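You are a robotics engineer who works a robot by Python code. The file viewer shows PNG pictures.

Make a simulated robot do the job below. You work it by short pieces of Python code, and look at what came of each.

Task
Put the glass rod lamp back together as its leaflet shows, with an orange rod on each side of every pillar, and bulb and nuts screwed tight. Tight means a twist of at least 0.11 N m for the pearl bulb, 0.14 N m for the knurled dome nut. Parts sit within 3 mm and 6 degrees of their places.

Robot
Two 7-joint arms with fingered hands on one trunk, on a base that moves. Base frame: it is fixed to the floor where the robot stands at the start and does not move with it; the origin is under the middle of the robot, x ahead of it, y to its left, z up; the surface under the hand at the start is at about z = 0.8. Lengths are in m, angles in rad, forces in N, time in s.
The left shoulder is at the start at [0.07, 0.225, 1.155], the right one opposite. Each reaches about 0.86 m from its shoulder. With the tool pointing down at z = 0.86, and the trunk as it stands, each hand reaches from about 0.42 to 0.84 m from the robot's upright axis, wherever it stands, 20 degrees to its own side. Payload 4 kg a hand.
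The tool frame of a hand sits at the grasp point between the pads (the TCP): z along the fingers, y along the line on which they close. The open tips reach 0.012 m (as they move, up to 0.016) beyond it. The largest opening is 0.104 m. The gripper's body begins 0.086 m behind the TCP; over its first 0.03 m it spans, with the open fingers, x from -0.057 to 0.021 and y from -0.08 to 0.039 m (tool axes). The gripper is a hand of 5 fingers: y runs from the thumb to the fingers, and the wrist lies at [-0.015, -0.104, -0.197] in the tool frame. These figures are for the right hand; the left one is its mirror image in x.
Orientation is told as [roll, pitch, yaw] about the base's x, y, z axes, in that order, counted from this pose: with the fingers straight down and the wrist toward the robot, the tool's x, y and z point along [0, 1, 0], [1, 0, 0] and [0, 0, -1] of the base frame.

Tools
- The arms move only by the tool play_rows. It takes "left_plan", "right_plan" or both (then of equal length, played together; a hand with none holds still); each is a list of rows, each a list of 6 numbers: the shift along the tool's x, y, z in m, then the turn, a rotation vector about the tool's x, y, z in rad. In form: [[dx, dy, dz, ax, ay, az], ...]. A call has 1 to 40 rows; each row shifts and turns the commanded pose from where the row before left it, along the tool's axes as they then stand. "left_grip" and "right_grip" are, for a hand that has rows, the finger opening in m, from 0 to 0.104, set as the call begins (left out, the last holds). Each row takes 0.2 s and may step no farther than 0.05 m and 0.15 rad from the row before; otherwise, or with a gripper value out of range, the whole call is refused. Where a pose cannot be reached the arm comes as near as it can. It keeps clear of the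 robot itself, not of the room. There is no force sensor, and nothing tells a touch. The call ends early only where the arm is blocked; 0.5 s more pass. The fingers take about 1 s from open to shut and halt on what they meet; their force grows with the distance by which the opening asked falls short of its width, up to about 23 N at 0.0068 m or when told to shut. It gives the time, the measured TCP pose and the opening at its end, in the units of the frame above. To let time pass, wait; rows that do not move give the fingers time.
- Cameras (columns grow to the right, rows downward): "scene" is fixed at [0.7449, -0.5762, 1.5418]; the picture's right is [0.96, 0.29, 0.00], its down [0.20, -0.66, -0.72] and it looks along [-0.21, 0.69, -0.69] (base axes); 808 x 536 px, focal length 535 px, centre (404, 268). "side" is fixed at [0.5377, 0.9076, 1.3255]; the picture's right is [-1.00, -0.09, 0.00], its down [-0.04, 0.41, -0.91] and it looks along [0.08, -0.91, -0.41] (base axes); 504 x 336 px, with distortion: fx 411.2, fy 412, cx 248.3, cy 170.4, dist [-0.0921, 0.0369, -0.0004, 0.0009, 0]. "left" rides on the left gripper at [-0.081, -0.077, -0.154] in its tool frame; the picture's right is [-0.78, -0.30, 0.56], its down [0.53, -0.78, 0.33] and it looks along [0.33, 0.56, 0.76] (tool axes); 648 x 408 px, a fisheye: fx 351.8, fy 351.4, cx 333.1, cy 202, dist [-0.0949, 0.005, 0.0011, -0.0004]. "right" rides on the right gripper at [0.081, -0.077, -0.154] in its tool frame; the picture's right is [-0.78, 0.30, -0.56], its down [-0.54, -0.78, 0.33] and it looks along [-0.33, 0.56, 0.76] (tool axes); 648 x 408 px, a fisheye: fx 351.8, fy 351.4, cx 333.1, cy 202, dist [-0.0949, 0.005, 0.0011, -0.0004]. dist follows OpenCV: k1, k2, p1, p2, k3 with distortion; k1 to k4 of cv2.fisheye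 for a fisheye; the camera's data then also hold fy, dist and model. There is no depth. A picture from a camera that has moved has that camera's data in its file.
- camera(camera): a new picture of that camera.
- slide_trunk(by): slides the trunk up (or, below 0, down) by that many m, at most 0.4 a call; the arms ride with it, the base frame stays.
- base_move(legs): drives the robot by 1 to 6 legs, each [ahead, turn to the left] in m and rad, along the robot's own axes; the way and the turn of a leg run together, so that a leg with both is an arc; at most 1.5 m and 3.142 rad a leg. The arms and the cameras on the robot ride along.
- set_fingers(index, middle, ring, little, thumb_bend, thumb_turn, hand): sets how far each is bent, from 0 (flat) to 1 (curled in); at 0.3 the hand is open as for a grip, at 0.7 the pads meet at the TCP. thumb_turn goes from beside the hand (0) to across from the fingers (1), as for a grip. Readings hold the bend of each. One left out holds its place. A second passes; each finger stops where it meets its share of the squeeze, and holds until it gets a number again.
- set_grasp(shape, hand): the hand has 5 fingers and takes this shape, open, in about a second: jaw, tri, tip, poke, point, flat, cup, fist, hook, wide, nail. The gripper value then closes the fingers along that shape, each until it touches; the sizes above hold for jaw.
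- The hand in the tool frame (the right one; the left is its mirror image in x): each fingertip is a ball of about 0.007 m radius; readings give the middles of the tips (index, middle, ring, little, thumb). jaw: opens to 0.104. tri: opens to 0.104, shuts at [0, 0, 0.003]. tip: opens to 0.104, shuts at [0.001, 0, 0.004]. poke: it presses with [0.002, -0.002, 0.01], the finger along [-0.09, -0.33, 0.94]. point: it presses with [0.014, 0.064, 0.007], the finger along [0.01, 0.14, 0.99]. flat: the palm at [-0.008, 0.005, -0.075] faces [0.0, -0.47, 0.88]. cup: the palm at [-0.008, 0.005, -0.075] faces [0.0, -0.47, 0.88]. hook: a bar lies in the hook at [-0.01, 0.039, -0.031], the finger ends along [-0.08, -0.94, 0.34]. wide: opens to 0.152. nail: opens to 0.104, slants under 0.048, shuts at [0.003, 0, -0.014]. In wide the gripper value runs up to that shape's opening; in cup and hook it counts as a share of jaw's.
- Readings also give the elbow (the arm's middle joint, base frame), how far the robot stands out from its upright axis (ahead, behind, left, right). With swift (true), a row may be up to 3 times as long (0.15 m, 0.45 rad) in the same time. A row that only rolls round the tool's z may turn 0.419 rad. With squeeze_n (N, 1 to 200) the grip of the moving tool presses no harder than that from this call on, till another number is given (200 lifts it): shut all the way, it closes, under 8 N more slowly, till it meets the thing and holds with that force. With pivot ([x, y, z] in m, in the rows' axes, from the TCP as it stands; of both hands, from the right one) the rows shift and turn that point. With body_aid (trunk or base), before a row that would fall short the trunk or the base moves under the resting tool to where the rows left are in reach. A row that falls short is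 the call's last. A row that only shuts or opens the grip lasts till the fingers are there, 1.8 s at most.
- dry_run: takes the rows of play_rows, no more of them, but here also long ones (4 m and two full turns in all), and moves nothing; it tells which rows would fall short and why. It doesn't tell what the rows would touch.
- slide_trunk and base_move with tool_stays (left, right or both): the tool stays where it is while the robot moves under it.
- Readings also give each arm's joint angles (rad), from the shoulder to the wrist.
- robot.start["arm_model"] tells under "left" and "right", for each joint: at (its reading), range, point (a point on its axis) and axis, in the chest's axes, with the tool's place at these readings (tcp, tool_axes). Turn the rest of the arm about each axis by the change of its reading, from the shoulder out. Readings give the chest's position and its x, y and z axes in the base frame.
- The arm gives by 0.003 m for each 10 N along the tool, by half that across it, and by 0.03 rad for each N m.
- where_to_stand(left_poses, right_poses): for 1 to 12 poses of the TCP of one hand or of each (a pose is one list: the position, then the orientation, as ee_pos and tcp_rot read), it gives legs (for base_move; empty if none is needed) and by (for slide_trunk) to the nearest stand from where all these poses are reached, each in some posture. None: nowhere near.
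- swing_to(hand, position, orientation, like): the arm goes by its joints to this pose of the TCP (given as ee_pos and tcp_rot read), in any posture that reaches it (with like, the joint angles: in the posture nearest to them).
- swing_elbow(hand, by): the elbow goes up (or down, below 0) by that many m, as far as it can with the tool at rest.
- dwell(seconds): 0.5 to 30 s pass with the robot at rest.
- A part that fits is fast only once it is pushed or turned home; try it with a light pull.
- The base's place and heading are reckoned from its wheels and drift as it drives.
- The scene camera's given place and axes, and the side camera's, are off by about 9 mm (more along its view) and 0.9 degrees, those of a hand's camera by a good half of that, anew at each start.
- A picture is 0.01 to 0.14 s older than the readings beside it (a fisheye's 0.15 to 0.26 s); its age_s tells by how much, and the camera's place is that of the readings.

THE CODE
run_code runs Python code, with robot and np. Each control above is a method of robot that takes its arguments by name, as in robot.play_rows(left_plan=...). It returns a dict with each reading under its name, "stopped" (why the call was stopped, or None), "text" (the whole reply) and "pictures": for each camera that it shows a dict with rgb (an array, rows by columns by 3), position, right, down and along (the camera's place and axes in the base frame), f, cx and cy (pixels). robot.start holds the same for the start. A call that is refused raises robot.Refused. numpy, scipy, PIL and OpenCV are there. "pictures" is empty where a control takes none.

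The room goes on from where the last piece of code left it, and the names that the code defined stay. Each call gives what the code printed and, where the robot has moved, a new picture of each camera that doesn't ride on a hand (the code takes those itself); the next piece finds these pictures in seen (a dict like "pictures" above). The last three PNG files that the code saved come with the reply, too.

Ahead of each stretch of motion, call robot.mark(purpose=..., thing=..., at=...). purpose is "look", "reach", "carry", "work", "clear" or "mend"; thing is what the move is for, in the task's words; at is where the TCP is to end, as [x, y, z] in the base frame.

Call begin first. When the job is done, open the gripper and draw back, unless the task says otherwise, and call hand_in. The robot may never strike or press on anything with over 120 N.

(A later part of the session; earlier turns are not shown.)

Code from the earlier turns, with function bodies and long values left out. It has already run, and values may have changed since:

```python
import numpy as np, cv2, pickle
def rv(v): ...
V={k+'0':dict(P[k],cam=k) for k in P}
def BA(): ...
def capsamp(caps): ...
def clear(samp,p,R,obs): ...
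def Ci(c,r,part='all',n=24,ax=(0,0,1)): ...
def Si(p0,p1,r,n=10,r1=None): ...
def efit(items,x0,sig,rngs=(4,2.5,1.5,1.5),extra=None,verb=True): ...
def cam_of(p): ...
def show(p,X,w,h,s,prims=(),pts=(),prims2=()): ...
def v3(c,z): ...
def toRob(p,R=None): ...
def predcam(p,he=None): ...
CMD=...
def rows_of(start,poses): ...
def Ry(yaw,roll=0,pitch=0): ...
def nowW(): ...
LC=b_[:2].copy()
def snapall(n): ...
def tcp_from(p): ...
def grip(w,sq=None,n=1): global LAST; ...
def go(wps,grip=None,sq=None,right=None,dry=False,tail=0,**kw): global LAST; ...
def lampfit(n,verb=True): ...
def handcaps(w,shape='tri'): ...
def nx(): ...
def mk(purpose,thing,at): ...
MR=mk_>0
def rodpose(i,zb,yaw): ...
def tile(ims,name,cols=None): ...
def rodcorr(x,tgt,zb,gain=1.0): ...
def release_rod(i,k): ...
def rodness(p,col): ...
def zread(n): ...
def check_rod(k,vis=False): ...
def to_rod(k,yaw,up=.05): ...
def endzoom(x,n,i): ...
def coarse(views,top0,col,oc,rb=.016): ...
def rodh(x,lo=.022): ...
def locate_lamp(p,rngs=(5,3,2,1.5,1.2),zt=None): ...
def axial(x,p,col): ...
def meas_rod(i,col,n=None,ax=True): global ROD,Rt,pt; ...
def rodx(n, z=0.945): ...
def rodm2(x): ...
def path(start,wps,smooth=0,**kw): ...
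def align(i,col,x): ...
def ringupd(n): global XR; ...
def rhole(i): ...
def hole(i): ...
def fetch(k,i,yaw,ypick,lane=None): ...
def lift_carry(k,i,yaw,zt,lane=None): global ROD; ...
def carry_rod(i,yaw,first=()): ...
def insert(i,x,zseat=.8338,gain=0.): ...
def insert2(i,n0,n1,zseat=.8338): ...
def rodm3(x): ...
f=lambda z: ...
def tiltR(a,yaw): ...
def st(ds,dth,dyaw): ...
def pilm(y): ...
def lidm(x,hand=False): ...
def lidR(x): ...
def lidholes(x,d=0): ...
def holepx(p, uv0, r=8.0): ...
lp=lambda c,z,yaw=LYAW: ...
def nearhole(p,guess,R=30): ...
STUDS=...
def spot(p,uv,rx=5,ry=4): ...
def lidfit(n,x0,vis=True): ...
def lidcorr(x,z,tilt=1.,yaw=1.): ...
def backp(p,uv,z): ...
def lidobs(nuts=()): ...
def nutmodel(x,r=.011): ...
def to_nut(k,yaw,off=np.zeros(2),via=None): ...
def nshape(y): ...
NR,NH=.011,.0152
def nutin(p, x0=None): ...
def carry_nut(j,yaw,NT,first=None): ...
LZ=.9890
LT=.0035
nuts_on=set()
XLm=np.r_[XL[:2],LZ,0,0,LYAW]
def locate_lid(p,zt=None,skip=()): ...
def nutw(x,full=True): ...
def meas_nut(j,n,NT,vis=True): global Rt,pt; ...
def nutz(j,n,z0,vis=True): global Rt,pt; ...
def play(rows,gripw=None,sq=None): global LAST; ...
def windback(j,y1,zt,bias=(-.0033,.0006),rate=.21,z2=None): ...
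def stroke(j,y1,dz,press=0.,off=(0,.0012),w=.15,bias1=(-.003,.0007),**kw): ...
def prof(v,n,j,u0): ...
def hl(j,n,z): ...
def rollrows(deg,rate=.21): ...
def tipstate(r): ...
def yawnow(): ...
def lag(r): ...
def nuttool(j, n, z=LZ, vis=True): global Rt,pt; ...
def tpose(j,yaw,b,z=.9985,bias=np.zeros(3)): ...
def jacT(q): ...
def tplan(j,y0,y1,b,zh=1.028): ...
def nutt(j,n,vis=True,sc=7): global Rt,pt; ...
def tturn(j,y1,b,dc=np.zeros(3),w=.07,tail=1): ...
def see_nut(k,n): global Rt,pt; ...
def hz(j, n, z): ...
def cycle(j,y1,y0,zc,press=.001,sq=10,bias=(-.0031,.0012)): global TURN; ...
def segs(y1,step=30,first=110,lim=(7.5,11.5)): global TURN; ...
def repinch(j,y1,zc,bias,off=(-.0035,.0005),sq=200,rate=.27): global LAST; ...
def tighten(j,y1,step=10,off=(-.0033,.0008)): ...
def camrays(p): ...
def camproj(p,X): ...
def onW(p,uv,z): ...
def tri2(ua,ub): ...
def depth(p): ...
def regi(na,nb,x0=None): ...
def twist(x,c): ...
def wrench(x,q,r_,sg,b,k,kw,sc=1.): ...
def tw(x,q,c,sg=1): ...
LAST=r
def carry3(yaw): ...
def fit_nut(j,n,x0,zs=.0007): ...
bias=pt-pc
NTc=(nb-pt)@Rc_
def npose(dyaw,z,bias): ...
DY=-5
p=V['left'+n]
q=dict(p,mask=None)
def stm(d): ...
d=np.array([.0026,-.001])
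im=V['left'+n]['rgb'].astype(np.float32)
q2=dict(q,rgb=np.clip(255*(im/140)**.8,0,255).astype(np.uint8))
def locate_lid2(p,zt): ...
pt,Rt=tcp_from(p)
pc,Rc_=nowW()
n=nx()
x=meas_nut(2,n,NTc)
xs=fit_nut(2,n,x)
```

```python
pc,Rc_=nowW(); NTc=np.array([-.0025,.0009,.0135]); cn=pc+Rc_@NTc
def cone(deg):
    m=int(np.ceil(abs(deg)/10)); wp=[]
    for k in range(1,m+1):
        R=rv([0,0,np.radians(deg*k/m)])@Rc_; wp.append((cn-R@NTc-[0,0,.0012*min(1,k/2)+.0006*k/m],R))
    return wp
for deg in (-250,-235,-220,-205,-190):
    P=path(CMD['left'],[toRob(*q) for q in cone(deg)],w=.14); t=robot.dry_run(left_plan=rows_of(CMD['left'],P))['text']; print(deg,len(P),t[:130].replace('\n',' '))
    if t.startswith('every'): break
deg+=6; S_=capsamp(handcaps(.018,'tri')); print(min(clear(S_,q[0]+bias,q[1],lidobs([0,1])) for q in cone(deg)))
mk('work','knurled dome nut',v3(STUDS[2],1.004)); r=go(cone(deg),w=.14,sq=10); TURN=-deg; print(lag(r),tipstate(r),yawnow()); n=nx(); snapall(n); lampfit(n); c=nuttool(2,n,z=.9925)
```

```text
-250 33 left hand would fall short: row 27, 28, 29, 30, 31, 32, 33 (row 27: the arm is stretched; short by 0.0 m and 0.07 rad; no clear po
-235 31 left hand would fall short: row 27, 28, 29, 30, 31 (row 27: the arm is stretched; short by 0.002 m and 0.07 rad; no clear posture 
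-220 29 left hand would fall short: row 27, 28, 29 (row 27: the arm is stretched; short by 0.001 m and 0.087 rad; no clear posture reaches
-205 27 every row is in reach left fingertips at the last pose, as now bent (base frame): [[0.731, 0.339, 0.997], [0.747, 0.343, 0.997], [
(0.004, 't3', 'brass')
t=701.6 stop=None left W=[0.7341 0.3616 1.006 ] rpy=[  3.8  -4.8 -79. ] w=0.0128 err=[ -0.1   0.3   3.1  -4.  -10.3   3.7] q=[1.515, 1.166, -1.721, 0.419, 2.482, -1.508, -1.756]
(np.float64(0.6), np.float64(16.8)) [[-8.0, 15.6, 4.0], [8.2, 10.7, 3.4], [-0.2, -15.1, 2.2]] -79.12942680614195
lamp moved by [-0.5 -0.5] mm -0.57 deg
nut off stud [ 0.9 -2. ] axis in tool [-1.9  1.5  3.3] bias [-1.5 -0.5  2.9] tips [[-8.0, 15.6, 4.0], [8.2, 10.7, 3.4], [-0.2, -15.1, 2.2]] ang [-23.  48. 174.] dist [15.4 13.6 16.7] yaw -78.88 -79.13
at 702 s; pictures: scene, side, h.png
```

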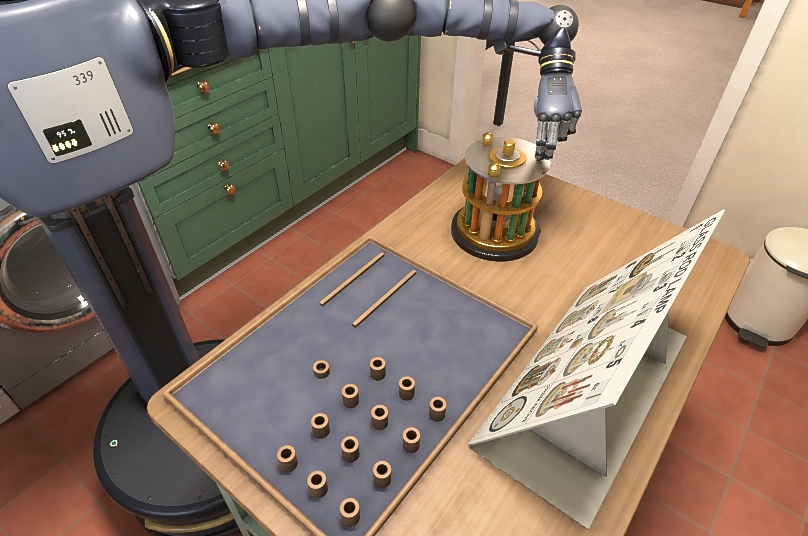

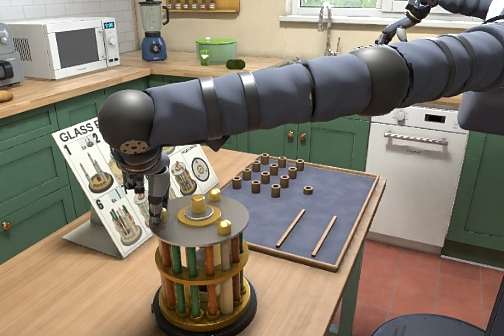

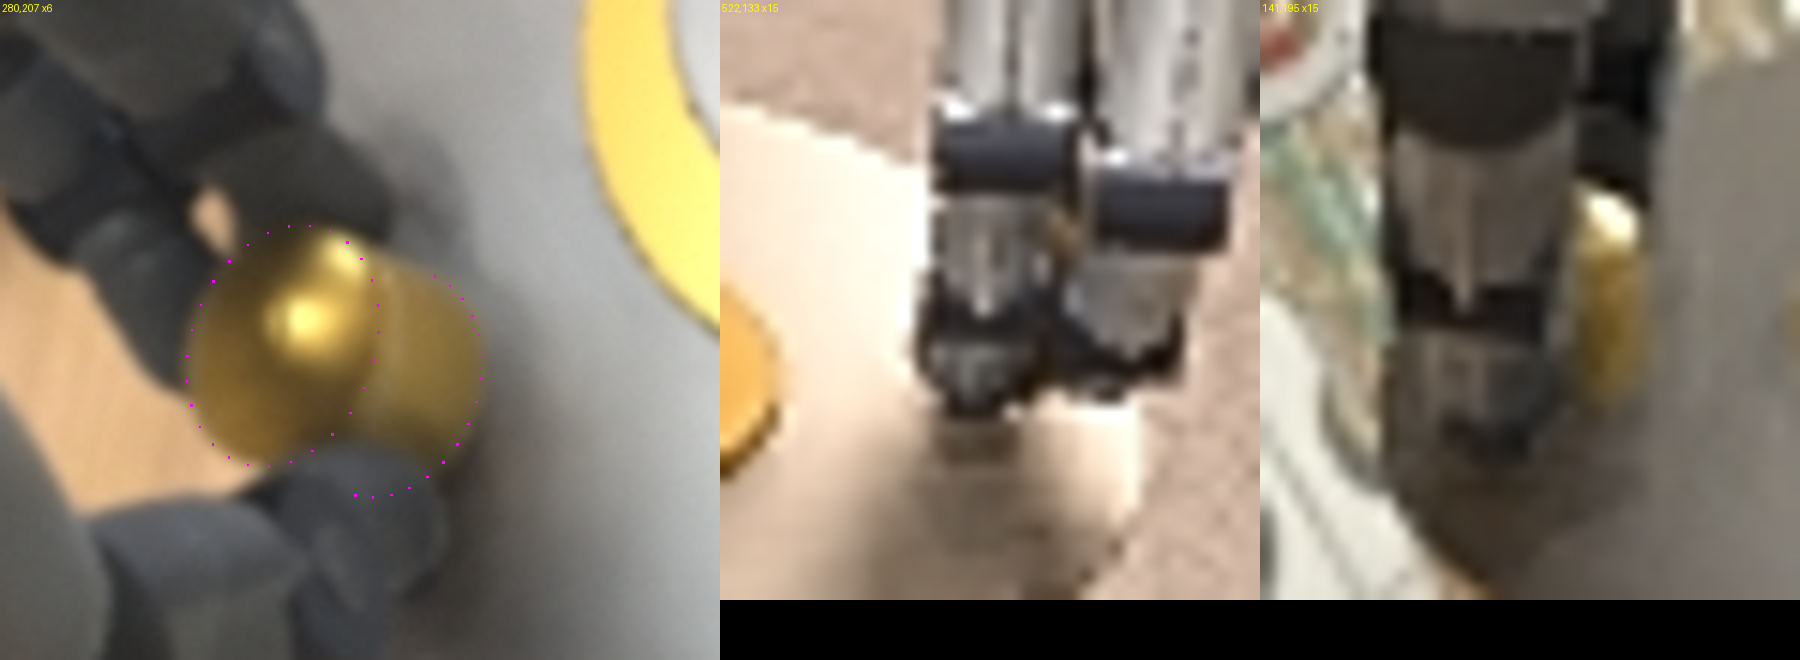

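```python
B2=STUDS[2][:2]-cn[:2]; print(B2)
pc,Rc_=nowW(); y0=yawnow(); q0=v3(cn[:2],1.004)
rows=[[0.]*6]*2+rows_of(CMD['left'],[toRob(q0,Ry(y0+4))])+rollrows(124-y0-4,.3)+[[0.,0.,.0012,0,0,0],[0.]*6,[0.]*6]
r=play(rows,.029); n=nx(); snapall(n); c=nuttool(2,n,z=.993); print(hz(2,n,.993))
for d in (-200,-205,-210,-215): print(d,robot.dry_run(left_plan=rollrows(d,.25))['text'][:90].replace('\n',' '))
```

```text
[-0.0023  0.0017]
t=706.3 stop=None left W=[0.7307 0.3616 1.0038] rpy=[ -0.1  -0.2 124.1] w=0.03 err=[-2.2  2.5  1.   3.4 -0.   1.7] q=[1.593, 0.874, -1.822, 0.567, 1.283, -1.888, 2.251]
nut off stud [1.2 0.2] axis in tool [ 0.2 -0.   1.1] bias [-1.   2.   1.3] tips [[-8.7, 21.0, 3.9], [8.2, 22.5, 3.9], [0.1, -22.6, 3.5]] ang [-23.  20. 180.] dist [22.8 23.9 22.6] yaw 124.23 124.0
[3.28, -1.19]
-200 every row is in reach left fingertips at the last pose, as now bent (base frame): [[0.734,
-205 every row is in reach left fingertips at the last pose, as now bent (base frame): [[0.732,
-210 left hand would fall short: row 16 (row 16: the arm is stretched; short by 0.001 m and 0.0
-215 left hand would fall short: row 16, 17 (row 16: joint 4 at its end (1 is at the shoulder);
at 706 s; pictures: scene, side, h.png
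```

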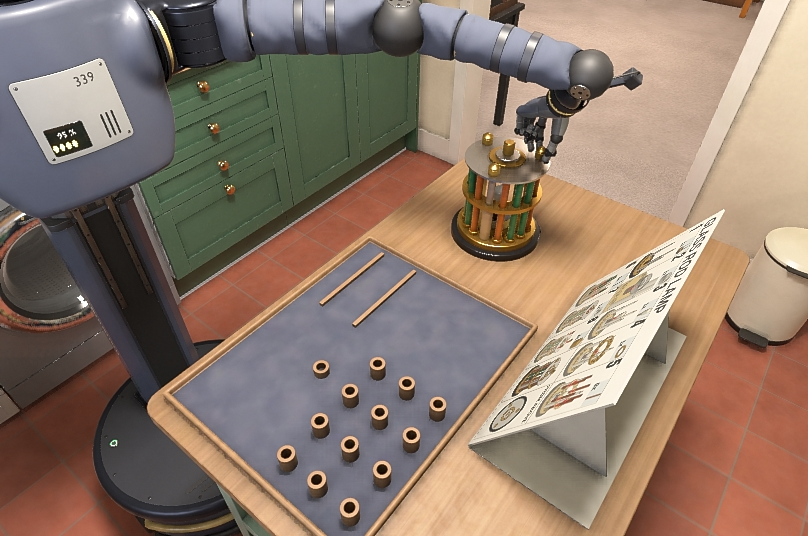

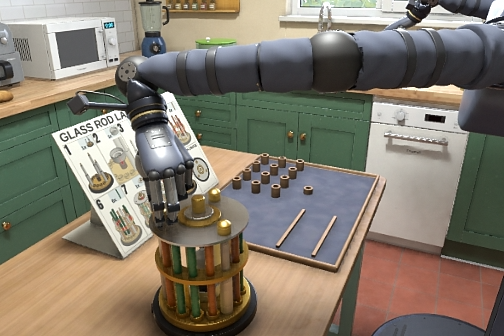

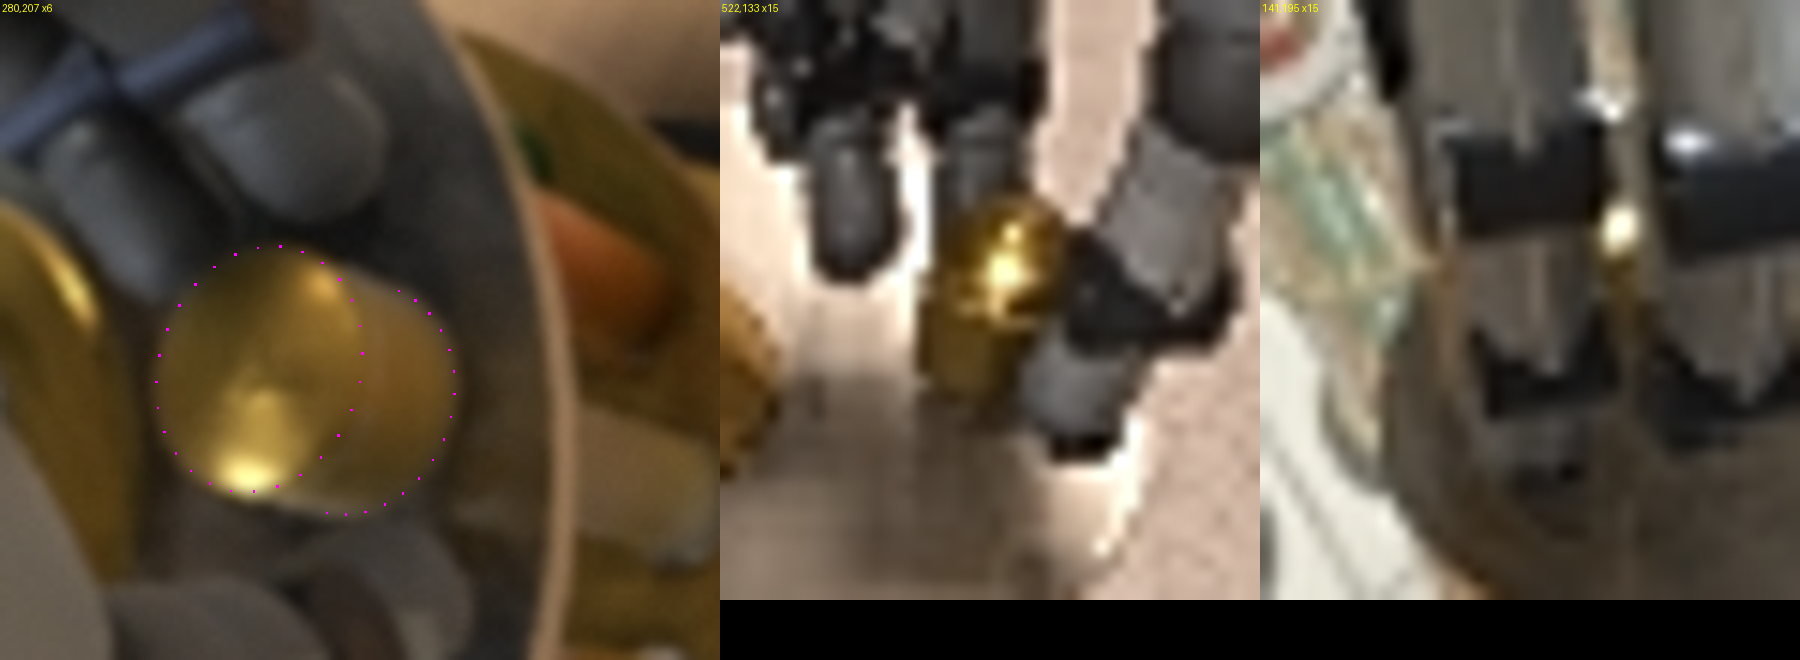

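```python
def nutH(j,n):
    # nut height with its axis held at the place found for it
    p=V['left'+n]; p['mask']=MR; locate_lid(p,zread(n)+.0005,skip=(j,)); q=dict(p,mask=None); s_=STUDS[j][:2]+[.0012,.0002]
    md=lambda x:nutw(np.r_[s_+x[:2],x[2],0,0]); x,sd=efit([(q,lambda x:(*cam_of(q),md(x)),None)],np.r_[0,0,.991],[.0001,.0001,.003],(4,3,2,1.5,1.2),verb=False); return round(x[2],4)
print(nutH(2,n))
for k,zc in enumerate((1.0028,1.0026,1.0024)):
    n=cycle(2,-74,124,zc,press=.0008,bias=B2); z_=.9925-.00055*k; c=nuttool(2,n,z=z_,vis=k==2); print('height',nutH(2,n),hz(2,n,z_))
lampfit(n)
```

```text
0.9931
t=707.8 stop=None left W=[0.7312 0.3615 1.0038] rpy=[ -0.1  -0.2 124. ] w=0.0139 err=[-1.7  2.4  1.   3.4 -0.  -0.3] q=[1.595, 0.874, -1.822, 0.567, 1.283, -1.888, 2.25]
  tips [[-0.0086, 0.0121, 0.0039], [0.0087, 0.0125, 0.0041], [0.0256, -0.0066, -0.0609], [0.0355, -0.0083, -0.0663], [0.0001, -0.0165, 0.0036]] [0.66, 0.66, 0.99, 0.99, 0.63, 1.0]
t=711.5 stop=None left W=[0.7312 0.3611 1.0035] rpy=[  0.3  -0.1 -73.9] w=0.0125 err=[-1.7  2.   1.5 -0.7 -5.4  2.4] q=[1.539, 1.189, -1.7, 0.513, 2.354, -1.461, -1.581]
   lag (np.float64(-1.7), np.float64(-1.3)) tips [[-8.6, 12.1, 3.9], [8.7, 12.5, 4.1], [0.9, -16.0, 3.2]] turned 397
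t=716.2 stop=None left W=[0.7304 0.3602 1.0039] rpy=[ -0.1   0.3 124.3] w=0.0269 err=[-2.5  1.1  1.1 -3.8 -3.6  4.7] q=[1.606, 0.874, -1.857, 0.569, 1.316, -1.876, 2.258]
nut off stud [1.  0.6] axis in tool [0.7 0.3 2.2] bias [-0.6  2.4  1.9] tips [[-8.7, 21.6, 4.8], [8.7, 20.9, 3.6], [0.0, -23.0, 2.9]] ang [-24.  21. 182.] dist [23.3 22.1 23.3] yaw 124.45 124.0
height 0.9929 [2.79, -2.94]
t=717.5 stop=None left W=[0.7302 0.3605 1.0035] rpy=[ -0.1   0.2 124.3] w=0.0122 err=[-2.7  1.4  0.7 -2.9 -3.1  4.7] q=[1.606, 0.874, -1.857, 0.567, 1.316, -1.876, 2.257]
  tips [[-0.0102, 0.0128, 0.0047], [0.0092, 0.0129, 0.0043], [0.0246, -0.0066, -0.0601], [0.0363, -0.0081, -0.066], [-0.0001, -0.016, 0.0032]] [0.64, 0.66, 0.98, 0.99, 0.64, 1.0]
t=721.4 stop=None left W=[0.7306 0.3614 1.0035] rpy=[  0.1  -0.3 -74. ] w=0.0112 err=[-2.3  2.3  1.5 -4.7 -2.3  0.4] q=[1.536, 1.176, -1.712, 0.49, 2.374, -1.466, -1.592]
   lag (np.float64(0.2), np.float64(-0.0)) tips [[-8.4, 11.5, 4.9], [8.8, 11.5, 3.9], [0.1, -14.8, 3.2]] turned 595
t=725.9 stop=None left W=[0.7313 0.3621 1.0028] rpy=[ -0.2   0.3 124.3] w=0.0306 err=[-1.6  3.   0.2 -2.7 -5.3  4.7] q=[1.546, 0.883, -1.702, 0.571, 1.201, -1.902, 2.251]
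nut off stud [1.5 0. ] axis in tool [-0.4  0.1  1. ] bias [-1.1  1.3  0.4] tips [[-8.4, 20.7, 3.7], [8.2, 22.2, 4.3], [-0.2, -22.1, 2.8]] ang [-21.  21. 179.] dist [22.1 23.7 22.2] yaw 124.36 124.0
height 0.9915 [2.5, -1.61]
t=727.2 stop=None left W=[0.7311 0.3625 1.0031] rpy=[ -0.2   0.3 124.3] w=0.016 err=[-1.8  3.4  0.5 -2.7 -5.3  4.7] q=[1.548, 0.885, -1.703, 0.572, 1.199, -1.902, 2.251]
  tips [[-0.0087, 0.0115, 0.0043], [0.0081, 0.0141, 0.0043], [0.0251, -0.0071, -0.0557], [0.0361, -0.0083, -0.0618], [-0.0005, -0.0192, 0.0032]] [0.65, 0.64, 0.95, 0.96, 0.61, 1.0]
t=730.9 stop=None left W=[0.7315 0.361  1.0031] rpy=[  0.2  -0.2 -74. ] w=0.0148 err=[-1.4  1.9  1.3 -3.  -5.  -0.6] q=[1.529, 1.178, -1.71, 0.492, 2.374, -1.463, -1.593]
   lag (np.float64(-1.0), np.float64(-3.6)) tips [[-8.4, 12.5, 4.0], [9.0, 13.6, 2.4], [0.8, -16.7, 2.8]] turned 793
t=735.5 stop=None left W=[0.7307 0.3627 1.0029] rpy=[  0.    0.3 124.1] w=0.0283 err=[-2.2  3.6  0.5 -4.3 -2.8  1.7] q=[1.553, 0.883, -1.731, 0.571, 1.225, -1.894, 2.251]
nut off stud [0.9 0. ] axis in tool [ 0.9 -1.2  1.9] bias [-1.3  3.2  0.9] tips [[-9.8, 21.9, 3.8], [7.9, 21.4, 4.0], [0.1, -22.8, 2.8]] ang [-25.  17. 182.] dist [25.5 23.7 21.6] yaw 124.13 124.0
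height 0.992 [2.14, -3.03]
lamp moved by [-0.5 -0.5] mm -0.55 deg
at 735 s; pictures: scene, side, h.png
```

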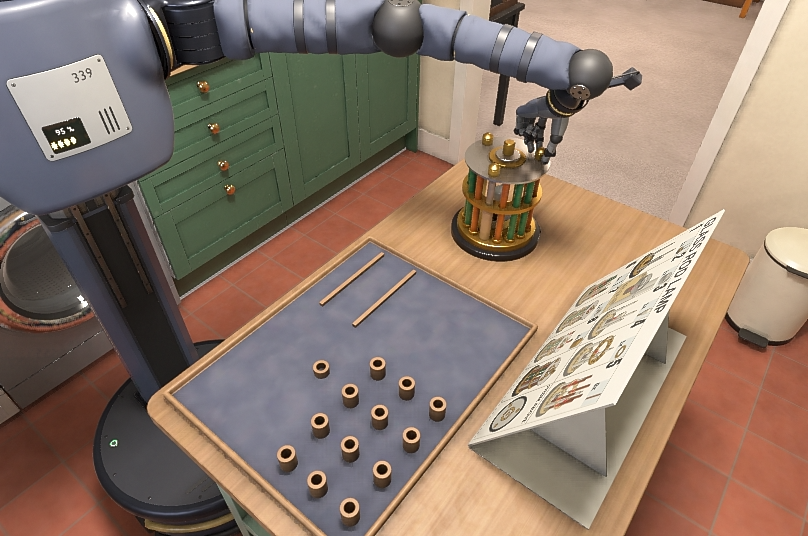

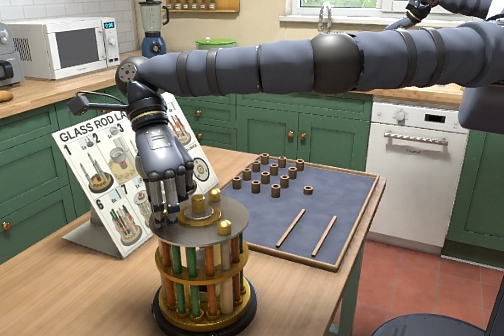

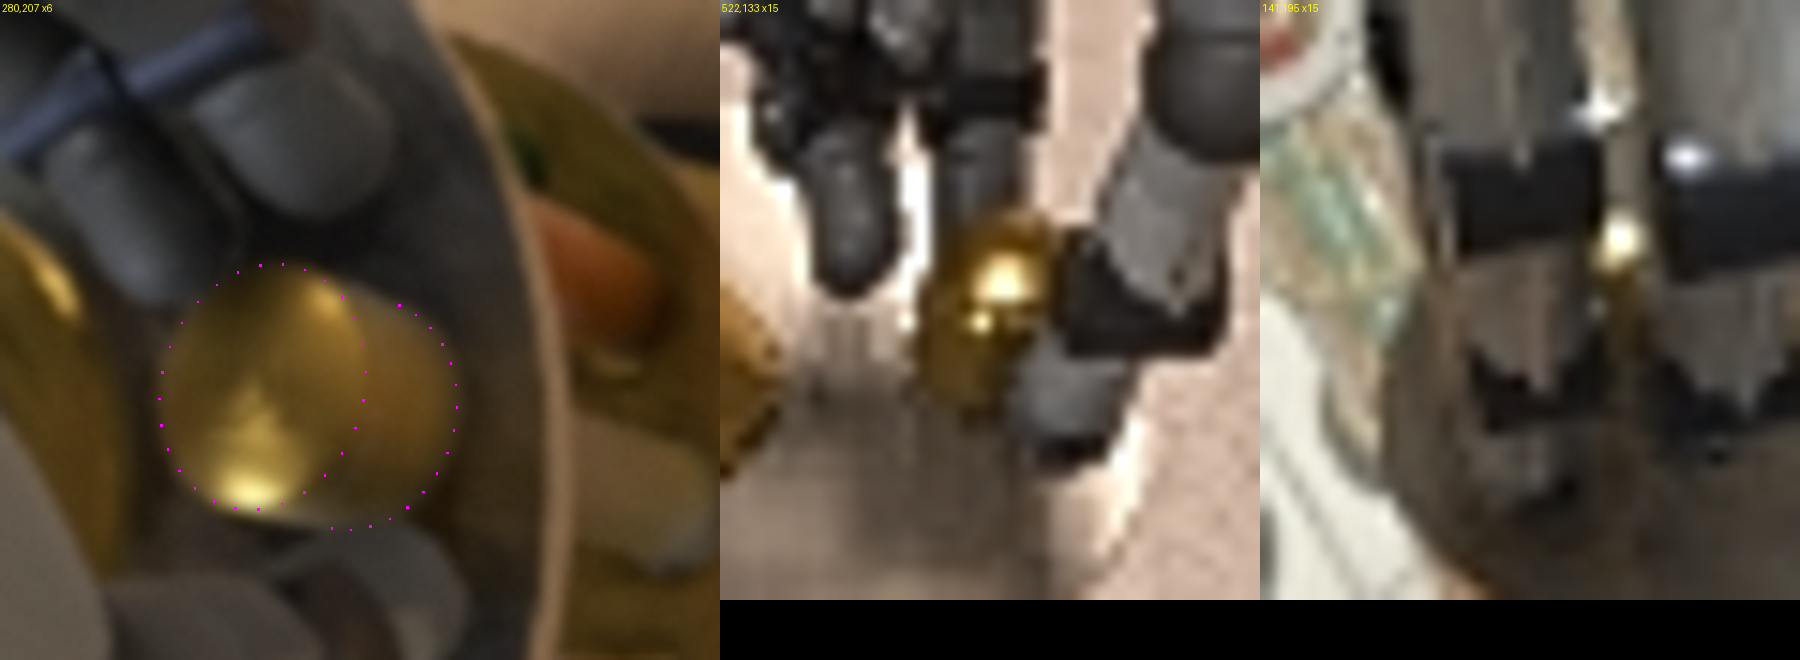

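```python
for k,zc in enumerate((1.0024,1.0024,1.0022)):
    n=cycle(2,-74,124,zc,press=.0007,bias=B2); z_=.9908-.00055*k; c=nuttool(2,n,z=z_,vis=k==2); print('height',nutH(2,n),hz(2,n,z_))
lampfit(n)
```

```text
t=736.6 stop=None left W=[0.7309 0.3629 1.0027] rpy=[  0.    0.2 124. ] w=0.0167 err=[-2.   3.8  0.3 -2.7 -1.7  0.7] q=[1.553, 0.883, -1.731, 0.571, 1.225, -1.892, 2.25]
  tips [[-0.0084, 0.0116, 0.0038], [0.0088, 0.0131, 0.0033], [0.0238, -0.0066, -0.0554], [0.0358, -0.0081, -0.0626], [-0.0003, -0.0181, 0.0021]] [0.66, 0.66, 0.96, 0.97, 0.62, 1.0]
t=740.4 stop=None left W=[0.7316 0.3614 1.0021] rpy=[  0.2  -0.4 -74. ] w=0.0126 err=[-1.3  2.3  0.4 -5.8 -5.8  0.4] q=[1.541, 1.176, -1.74, 0.492, 2.395, -1.459, -1.597]
   lag (np.float64(-0.7), np.float64(-6.0)) tips [[-8.8, 10.6, 3.8], [8.3, 12.4, 4.0], [0.1, -16.0, 2.6]] turned 991
t=744.8 stop=None left W=[0.73   0.3609 1.0039] rpy=[ -0.1   0.2 124.5] w=0.0286 err=[-2.9  1.8  1.5 -2.4 -3.9  8.7] q=[1.539, 0.874, -1.712, 0.555, 1.211, -1.894, 2.251]
nut off stud [1.1 0.1] axis in tool [0.3 0.2 2.9] bias [-0.8  1.8  1.3] tips [[-9.2, 20.8, 3.5], [9.6, 21.7, 3.6], [-0.2, -22.7, 2.7]] ang [-25.  23. 181.] dist [22.7 23.4 22.9] yaw 124.55 124.0
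height 0.991 [1.07, -4.76]
t=746.7 stop=None left W=[0.7315 0.3611 1.004 ] rpy=[ -0.2   0.  124.3] w=0.0137 err=[-1.4  2.   1.6  2.  -3.3  4.7] q=[1.539, 0.873, -1.712, 0.555, 1.21, -1.892, 2.25]
  tips [[-0.0087, 0.0116, 0.0046], [0.0089, 0.0118, 0.0041], [0.0243, -0.0077, -0.0633], [0.0359, -0.008, -0.0674], [0.0002, -0.018, 0.0023]] [0.65, 0.66, 1.0, 1.0, 0.63, 1.0]
t=750.3 stop=None left W=[0.7309 0.3591 1.0036] rpy=[  0.1  -0.5 -73.7] w=0.0117 err=[-2.   0.   1.9 -8.3 -4.4  5.4] q=[1.484, 1.182, -1.642, 0.499, 2.347, -1.454, -1.59]
   lag (np.float64(-0.3), np.float64(-1.8)) tips [[-9.8, 11.2, 4.4], [8.9, 11.8, 4.1], [-0.3, -15.5, 3.4]] turned 1189
t=754.7 stop=None left W=[0.7309 0.3604 1.004 ] rpy=[ -0.1  -0.  124.5] w=0.0287 err=[-2.   1.3  1.6  1.8 -1.1  8.7] q=[1.566, 0.869, -1.768, 0.552, 1.25, -1.892, 2.253]
nut off stud [0.5 0.6] axis in tool [0.4 1.3 3.7] bias [-0.8  1.4  1.6] tips [[-9.0, 22.4, 4.1], [9.1, 21.0, 3.7], [0.3, -22.8, 2.5]] ang [-24.  24. 180.] dist [23.1 21.6 24.1] yaw 124.65 124.0
height 0.9912 [0.8, -5.02]
t=755.8 stop=None left W=[0.7308 0.3607 1.0043] rpy=[ -0.2  -0.1 124.4] w=0.014 err=[-2.1  1.6  1.9  3.7 -2.2  6.7] q=[1.566, 0.871, -1.77, 0.555, 1.248, -1.892, 2.253]
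  tips [[-0.009, 0.0127, 0.0041], [0.0086, 0.0131, 0.0049], [0.0249, -0.007, -0.0562], [0.0365, -0.0083, -0.0623], [-0.0004, -0.0178, 0.003]] [0.65, 0.65, 0.95, 0.97, 0.63, 1.0]
t=759.6 stop=None left W=[0.7313 0.3597 1.004 ] rpy=[  0.1  -0.1 -73.6] w=0.0128 err=[-1.6  0.6  2.3 -0.9 -1.3  6.4] q=[1.501, 1.182, -1.642, 0.501, 2.328, -1.463, -1.578]
   lag (np.float64(2.0), np.float64(1.3)) tips [[-8.3, 12.3, 4.7], [9.7, 11.9, 3.8], [-0.3, -16.7, 3.2]] turned 1387
t=764.4 stop=None left W=[0.7319 0.3612 1.0035] rpy=[  0.    0.1 124.2] w=0.0279 err=[-1.   2.1  1.3 -1.8 -1.1  2.7] q=[1.557, 0.873, -1.756, 0.553, 1.244, -1.883, 2.25]
nut off stud [0.9 0.2] axis in tool [ 1.6 -0.   3.6] bias [-0.1  2.8  1.1] tips [[-8.3, 21.7, 3.7], [9.1, 20.6, 3.1], [0.3, -22.5, 3.1]] ang [-24.  20. 183.] dist [23.8 21.9 22.5] yaw 124.39 124.0
height 0.9901 [0.55, -1.67]
lamp moved by [-0.6 -0.5] mm -0.61 deg
at 764 s; pictures: scene, side, h.png
```

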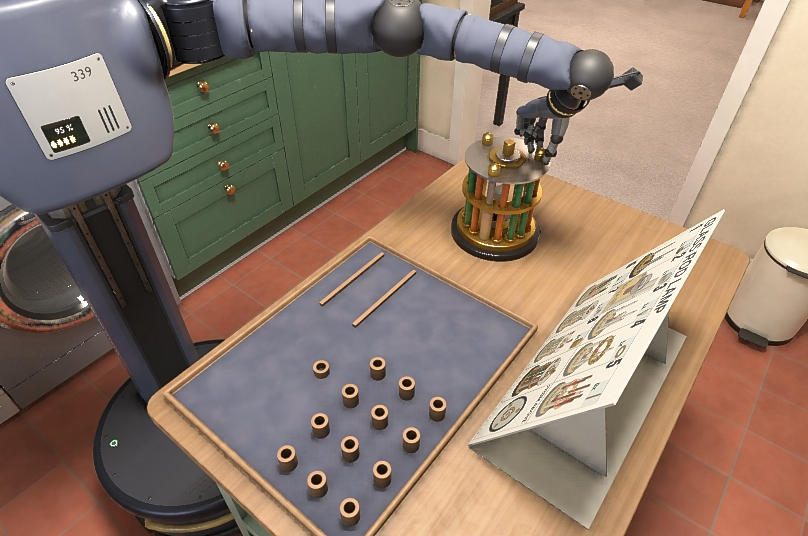

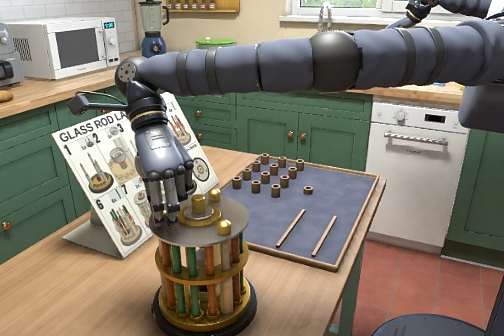

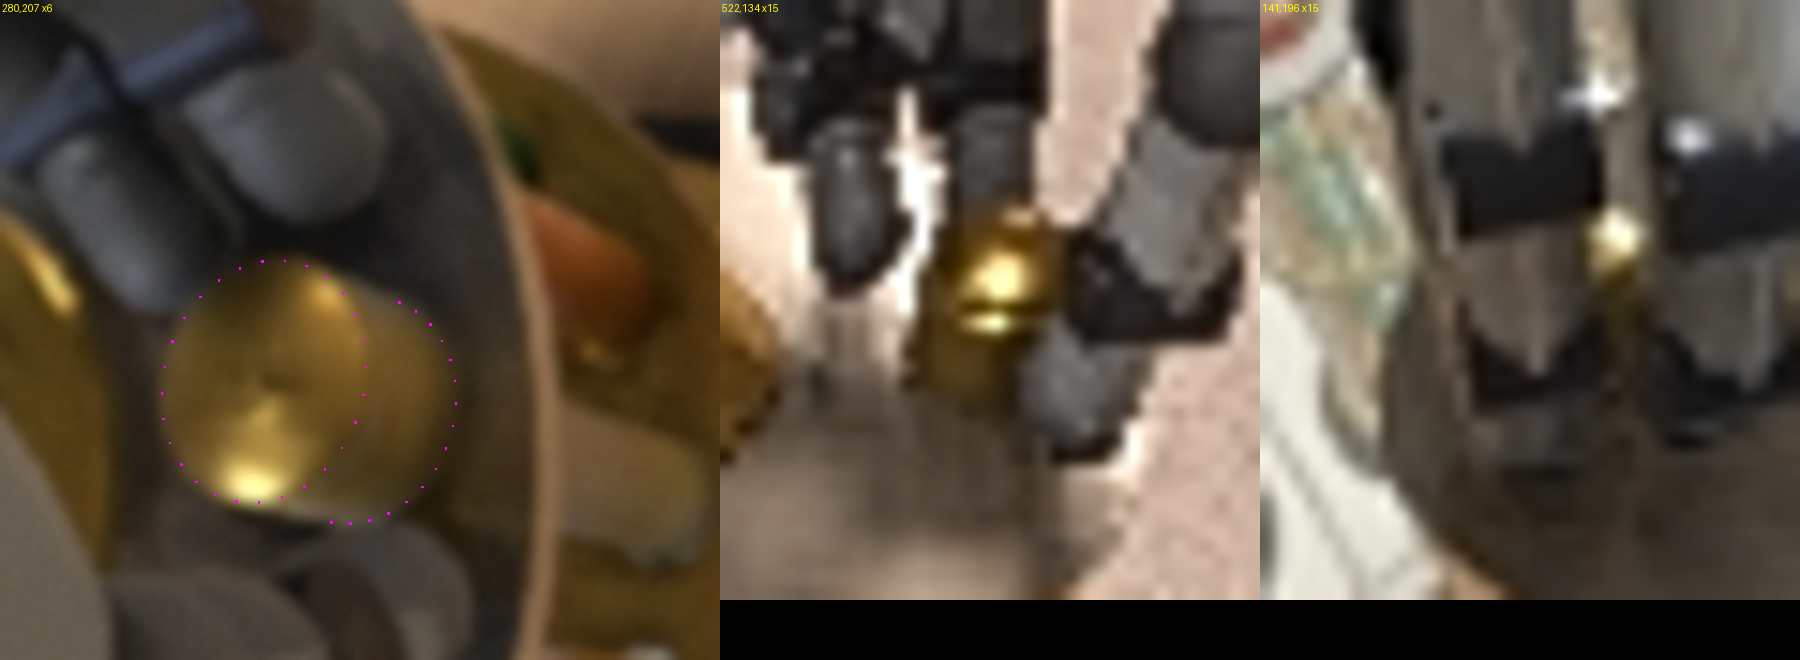

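```python
def segs(y1,step=28,first=112):
    global TURN
    k=0
    while yawnow()>y1+1:
        d=max(-(first if k==0 else step),y1-yawnow()); r=play(rollrows(d,.25)); k+=1; TURN-=d
        l=lag(r); T=tipstate(r); print('   turned',round(TURN),'yaw',round(yawnow()),'lag',np.array(l),T)
        if l[0]+l[1]>10 or l[1]>9 or abs(T[2][0])>2.1: return True
    return False
grip(0,10); play([[0.,0.,.0006,0.,0.,0.]]) if False else None
ok=segs(-74); n=nx(); snapall(n); c=nuttool(2,n); lampfit(n); print(ok,hz(2,n,.989))
```

```text
t=765.5 stop=None left W=[0.7313 0.3626 1.003 ] rpy=[  0.    0.1 124.2] w=0.0149 err=[-1.6  3.5  0.8 -1.8 -1.1  2.7] q=[1.555, 0.873, -1.756, 0.555, 1.244, -1.883, 2.25]
  tips [[-0.0096, 0.0113, 0.0054], [0.0081, 0.0139, 0.0038], [0.0252, -0.0071, -0.0554], [0.0358, -0.0085, -0.0624], [-0.0002, -0.018, 0.0027]] [0.65, 0.64, 0.95, 0.96, 0.62, 1.0]
t=768.2 stop=None left W=[0.7314 0.3608 1.0023] rpy=[ 0.2 -0.3 12.5] w=0.0141 err=[-1.5  1.7  0.1  4.  -5.3  9.5] q=[1.588, 1.532, -1.71, 1.477, 1.129, -0.948, 0.794]
   turned 1499 yaw 12 lag [ 1.5 -0.3] [[-9.0, 12.8, 4.2], [10.1, 12.9, 4.1], [-0.2, -15.7, 2.3]]
t=769.3 stop=None left W=[0.7311 0.3603 1.0027] rpy=[  0.   -0.2 -15.6] w=0.0144 err=[-1.8  1.2  0.5 -0.1 -3.2  6.1] q=[1.557, 1.548, -1.679, 1.332, 1.625, -0.803, -0.044]
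   turned 1527 yaw -16 lag [ 1.5 -0.3] [[-9.0, 12.8, 4.2], [10.1, 12.9, 4.1], [-0.2, -15.7, 2.3]]
t=770.2 stop=None left W=[0.7309 0.3601 1.0031] rpy=[  0.1  -0.  -43.7] w=0.0144 err=[-2.   1.   0.9  0.5 -0.7  4.8] q=[1.503, 1.45, -1.627, 1.045, 2.114, -0.997, -0.885]
   turned 1555 yaw -44 lag [1.6 3.1] [[-9.0, 12.8, 4.2], [9.7, 11.8, 4.4], [-0.4, -15.4, 1.3]]
t=771.3 stop=None left W=[0.7322 0.3619 1.0027] rpy=[  0.3  -0.3 -71.6] w=0.0155 err=[-0.7  2.8  0.5 -3.1 -7.3  6.5] q=[1.515, 1.216, -1.665, 0.567, 2.337, -1.414, -1.532]
   turned 1583 yaw -72 lag [0.5 5.8] [[-9.0, 12.8, 4.2], [8.7, 11.0, 3.0], [-0.4, -15.4, 1.3]]
t=772.1 stop=None left W=[0.7323 0.3619 1.0029] rpy=[  0.4  -0.3 -73.6] w=0.0154 err=[-0.6  2.8  0.7 -3.1 -8.1  7.4] q=[1.51, 1.194, -1.66, 0.525, 2.339, -1.447, -1.574]
   turned 1585 yaw -74 lag [0.5 5.8] [[-9.0, 12.8, 4.2], [8.7, 11.0, 3.0], [-0.4, -15.4, 1.3]]
nut off stud [-0.3  0.3] axis in tool [0.1 0.4 4.2] bias [-2.8  2.3  1. ] tips [[-9.0, 12.8, 4.2], [8.7, 11.0, 3.0], [-0.4, -15.4, 1.3]] ang [-36.  39. 182.] dist [15.3 13.7 15.8] yaw -73.46 -74.0
lamp moved by [-0.5 -0.5] mm -0.55 deg
False [-1.3, 3.61]
at 772 s; pictures: scene, side, h.png
```

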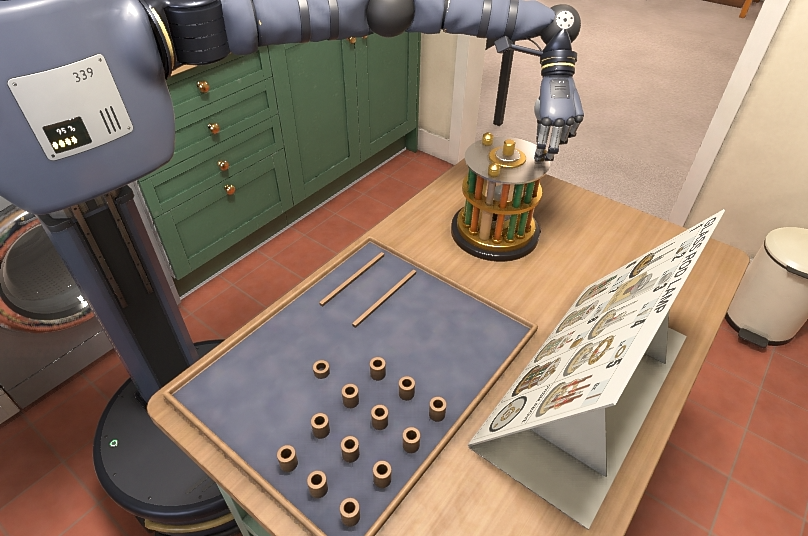

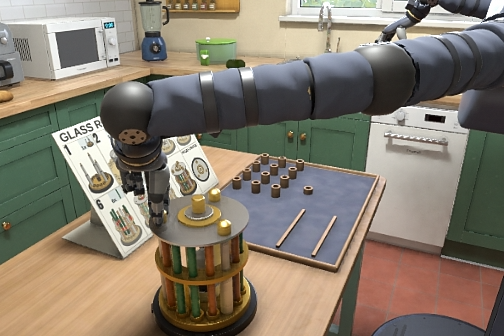

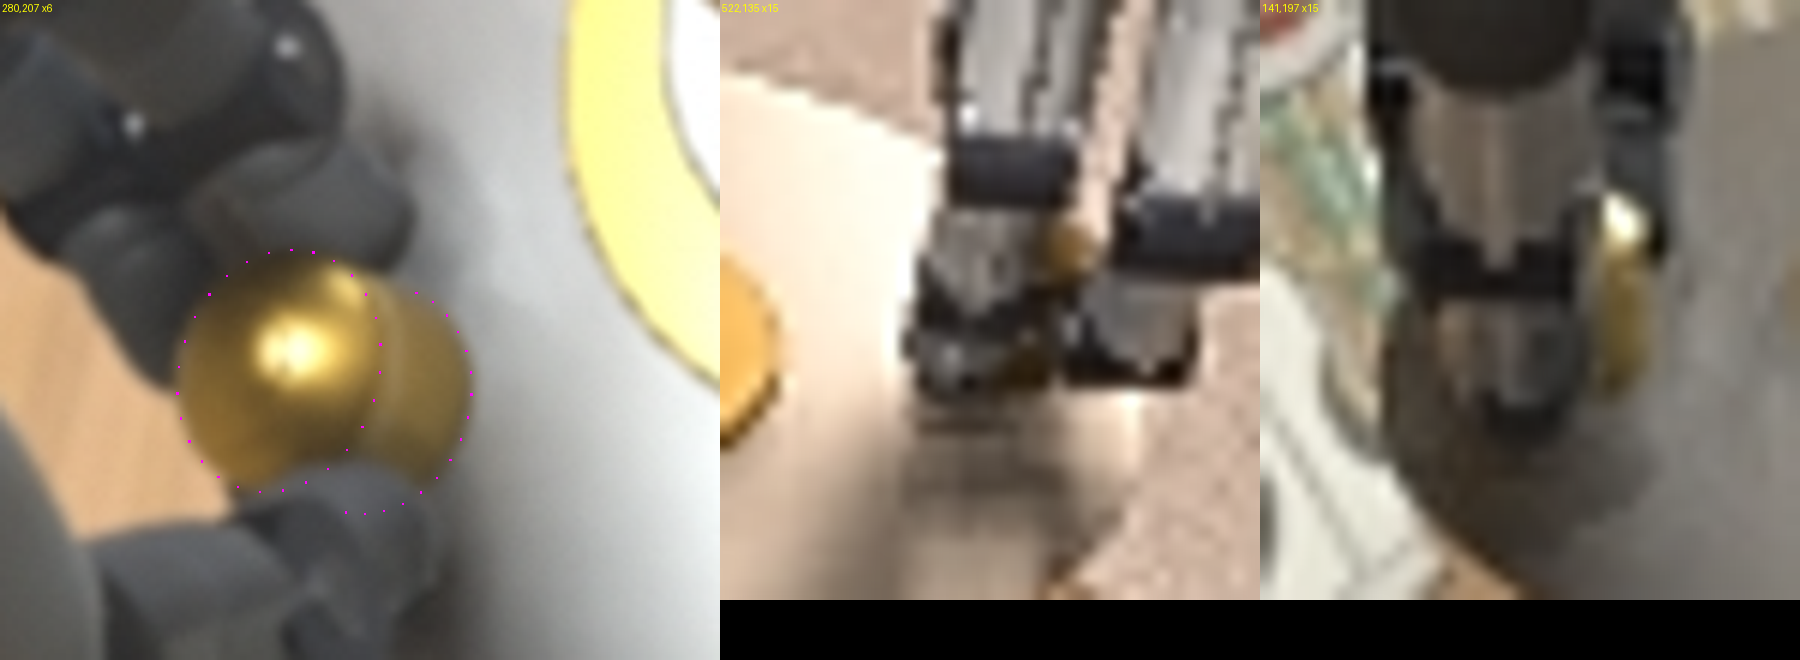

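```python
windback(2,60,1.0035,z2=1.002,bias=B2,rate=.3); n=nx(); snapall(n); c=nuttool(2,n,vis=False); print('height',nutH(2,n),hz(2,n,.989))
grip(0,10); ok=segs(-10,step=20,first=25); n=nx(); snapall(n); c=nuttool(2,n); lampfit(n); print(ok,hz(2,n,.989))
```

```text
t=776.5 stop=None left W=[0.7302 0.3613 1.0028] rpy=[ 0.1  0.1 60.3] w=0.0304 err=[-2.7  2.2  0.8 -0.   2.2  5.7] q=[1.531, 1.323, -1.648, 1.379, 0.935, -1.478, 1.637]
nut off stud [-0.2 -0.2] axis in tool [-0.4  1.4  4.2] bias [-3.5  0.4  1.2] tips [[-9.2, 20.1, 3.4], [9.2, 21.4, 3.7], [-1.0, -22.4, 2.6]] ang [-25.  26. 181.] dist [20.7 22.2 23.8] yaw 60.45 60.0
height 0.9897 [0.29, 1.25]
t=778.0 stop=None left W=[0.7303 0.3617 1.0024] rpy=[ 0.1  0.1 60.3] w=0.0151 err=[-2.6  2.6  0.4 -0.   2.2  5.7] q=[1.529, 1.323, -1.648, 1.377, 0.934, -1.478, 1.637]
  tips [[-0.0091, 0.0127, 0.004], [0.0096, 0.0121, 0.0049], [0.0251, -0.0071, -0.0609], [0.0357, -0.0081, -0.0673], [-0.0003, -0.0159, 0.0017]] [0.66, 0.66, 0.99, 1.0, 0.63, 1.0]
t=779.0 stop=None left W=[0.7309 0.3633 1.0033] rpy=[ 0.1 -0.2 35.5] w=0.0144 err=[-2.   4.2  1.3  3.2 -1.3  9. ] q=[1.504, 1.452, -1.623, 1.478, 0.955, -1.201, 1.26]
   turned 1610 yaw 35 lag [3.4 7. ] [[-9.1, 12.7, 4.0], [8.8, 10.5, 3.3], [-1.8, -16.5, 3.2]]
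nut off stud [ 0.1 -1.1] axis in tool [-0.1  0.   3.7] bias [-2.3  0.6  0.7] tips [[-9.1, 12.7, 4.0], [8.8, 10.5, 3.3], [-1.8, -16.5, 3.2]] ang [-35.  40. 186.] dist [15.5 13.8 16.6] yaw 35.65 35.0
lamp moved by [-0.5 -0.5] mm -0.6 deg
True [0.46, 0.59]
at 779 s; pictures: scene, side, h.png
```

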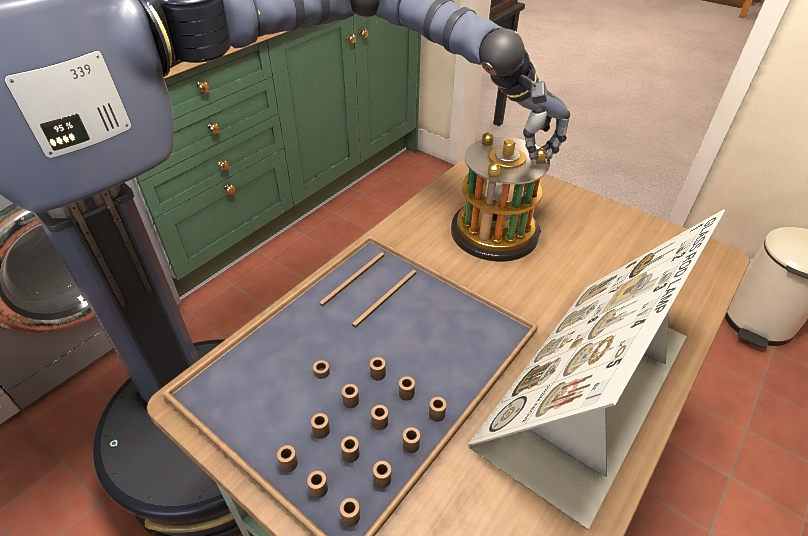

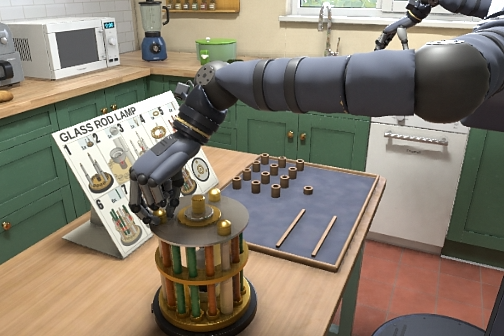

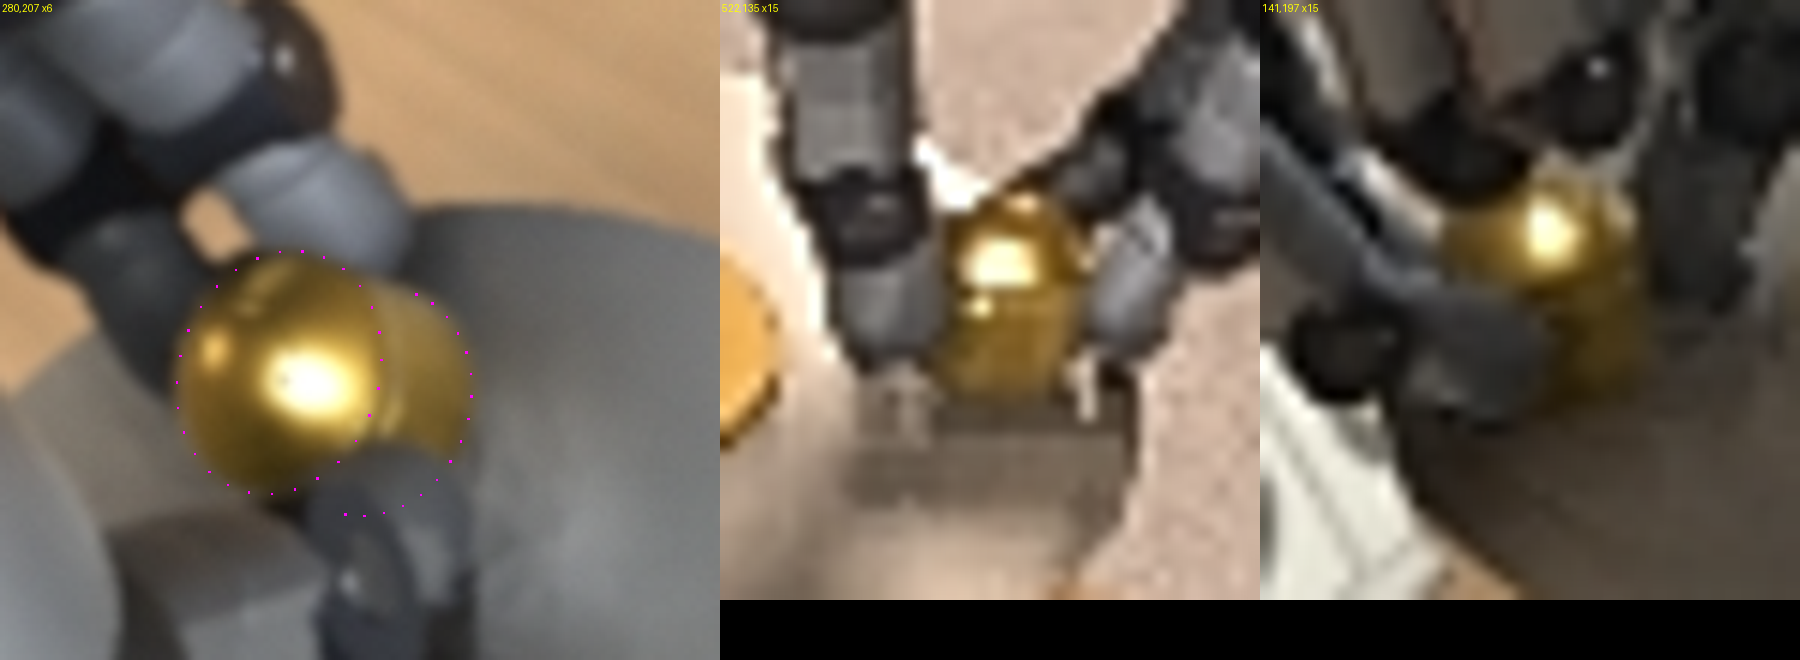

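```python
import inspect
print(nowW(), yawnow())
```

```text
(array([0.7329, 0.359 , 1.002 ]), array([[-0.5736,  0.8192, -0.    ],
       [ 0.8192,  0.5736, -0.    ],
       [ 0.    ,  0.    , -1.    ]])) 35.00000000000012
at 779 s; pictures: none, as the robot has not moved
```

```python
n=nx(); snapall(n); c=nuttool(2,n); print(c, B2, LAST['left_fingertips'], LAST.get('left_opening'), [k for k in LAST.keys()])
```

```text
nut off stud [-0.1  0. ] axis in tool [-0.1  0.1  3.7] bias [-2.5  1.7  0.8] tips [[-9.1, 12.7, 4.0], [8.8, 10.5, 3.3], [-1.8, -16.5, 3.2]] ang [-35.  41. 186.] dist [15.5 13.7 16.7] yaw 35.65 35.0
[-0.0001  0.0001  0.0037] [-0.0023  0.0017] [[-0.0091, 0.0127, 0.004], [0.0088, 0.0105, 0.0033], [0.0253, -0.0042, -0.0657], [0.0376, -0.0058, -0.0696], [-0.0018, -0.0165, 0.0032]] None ['stopped', 'text', 'clock', 'left_ee_pos', 'left_tcp_rot', 'left_gripper_width', 'left_shape', 'left_bend', 'left_fingertips', 'left_joint angles', 'left_elbow', 'right_ee_pos', 'right_tcp_rot', 'right_gripper_width', 'right_shape', 'right_bend', 'right_fingertips', 'right_joint angles', 'right_elbow', "left joints allow a turn about the tool's z of", 'trunk travel left (down, up)', 'robot x, y, heading', 'stands out', 'chest position', 'chest axes', 'pictures']
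at 779 s; pictures: h.png
```

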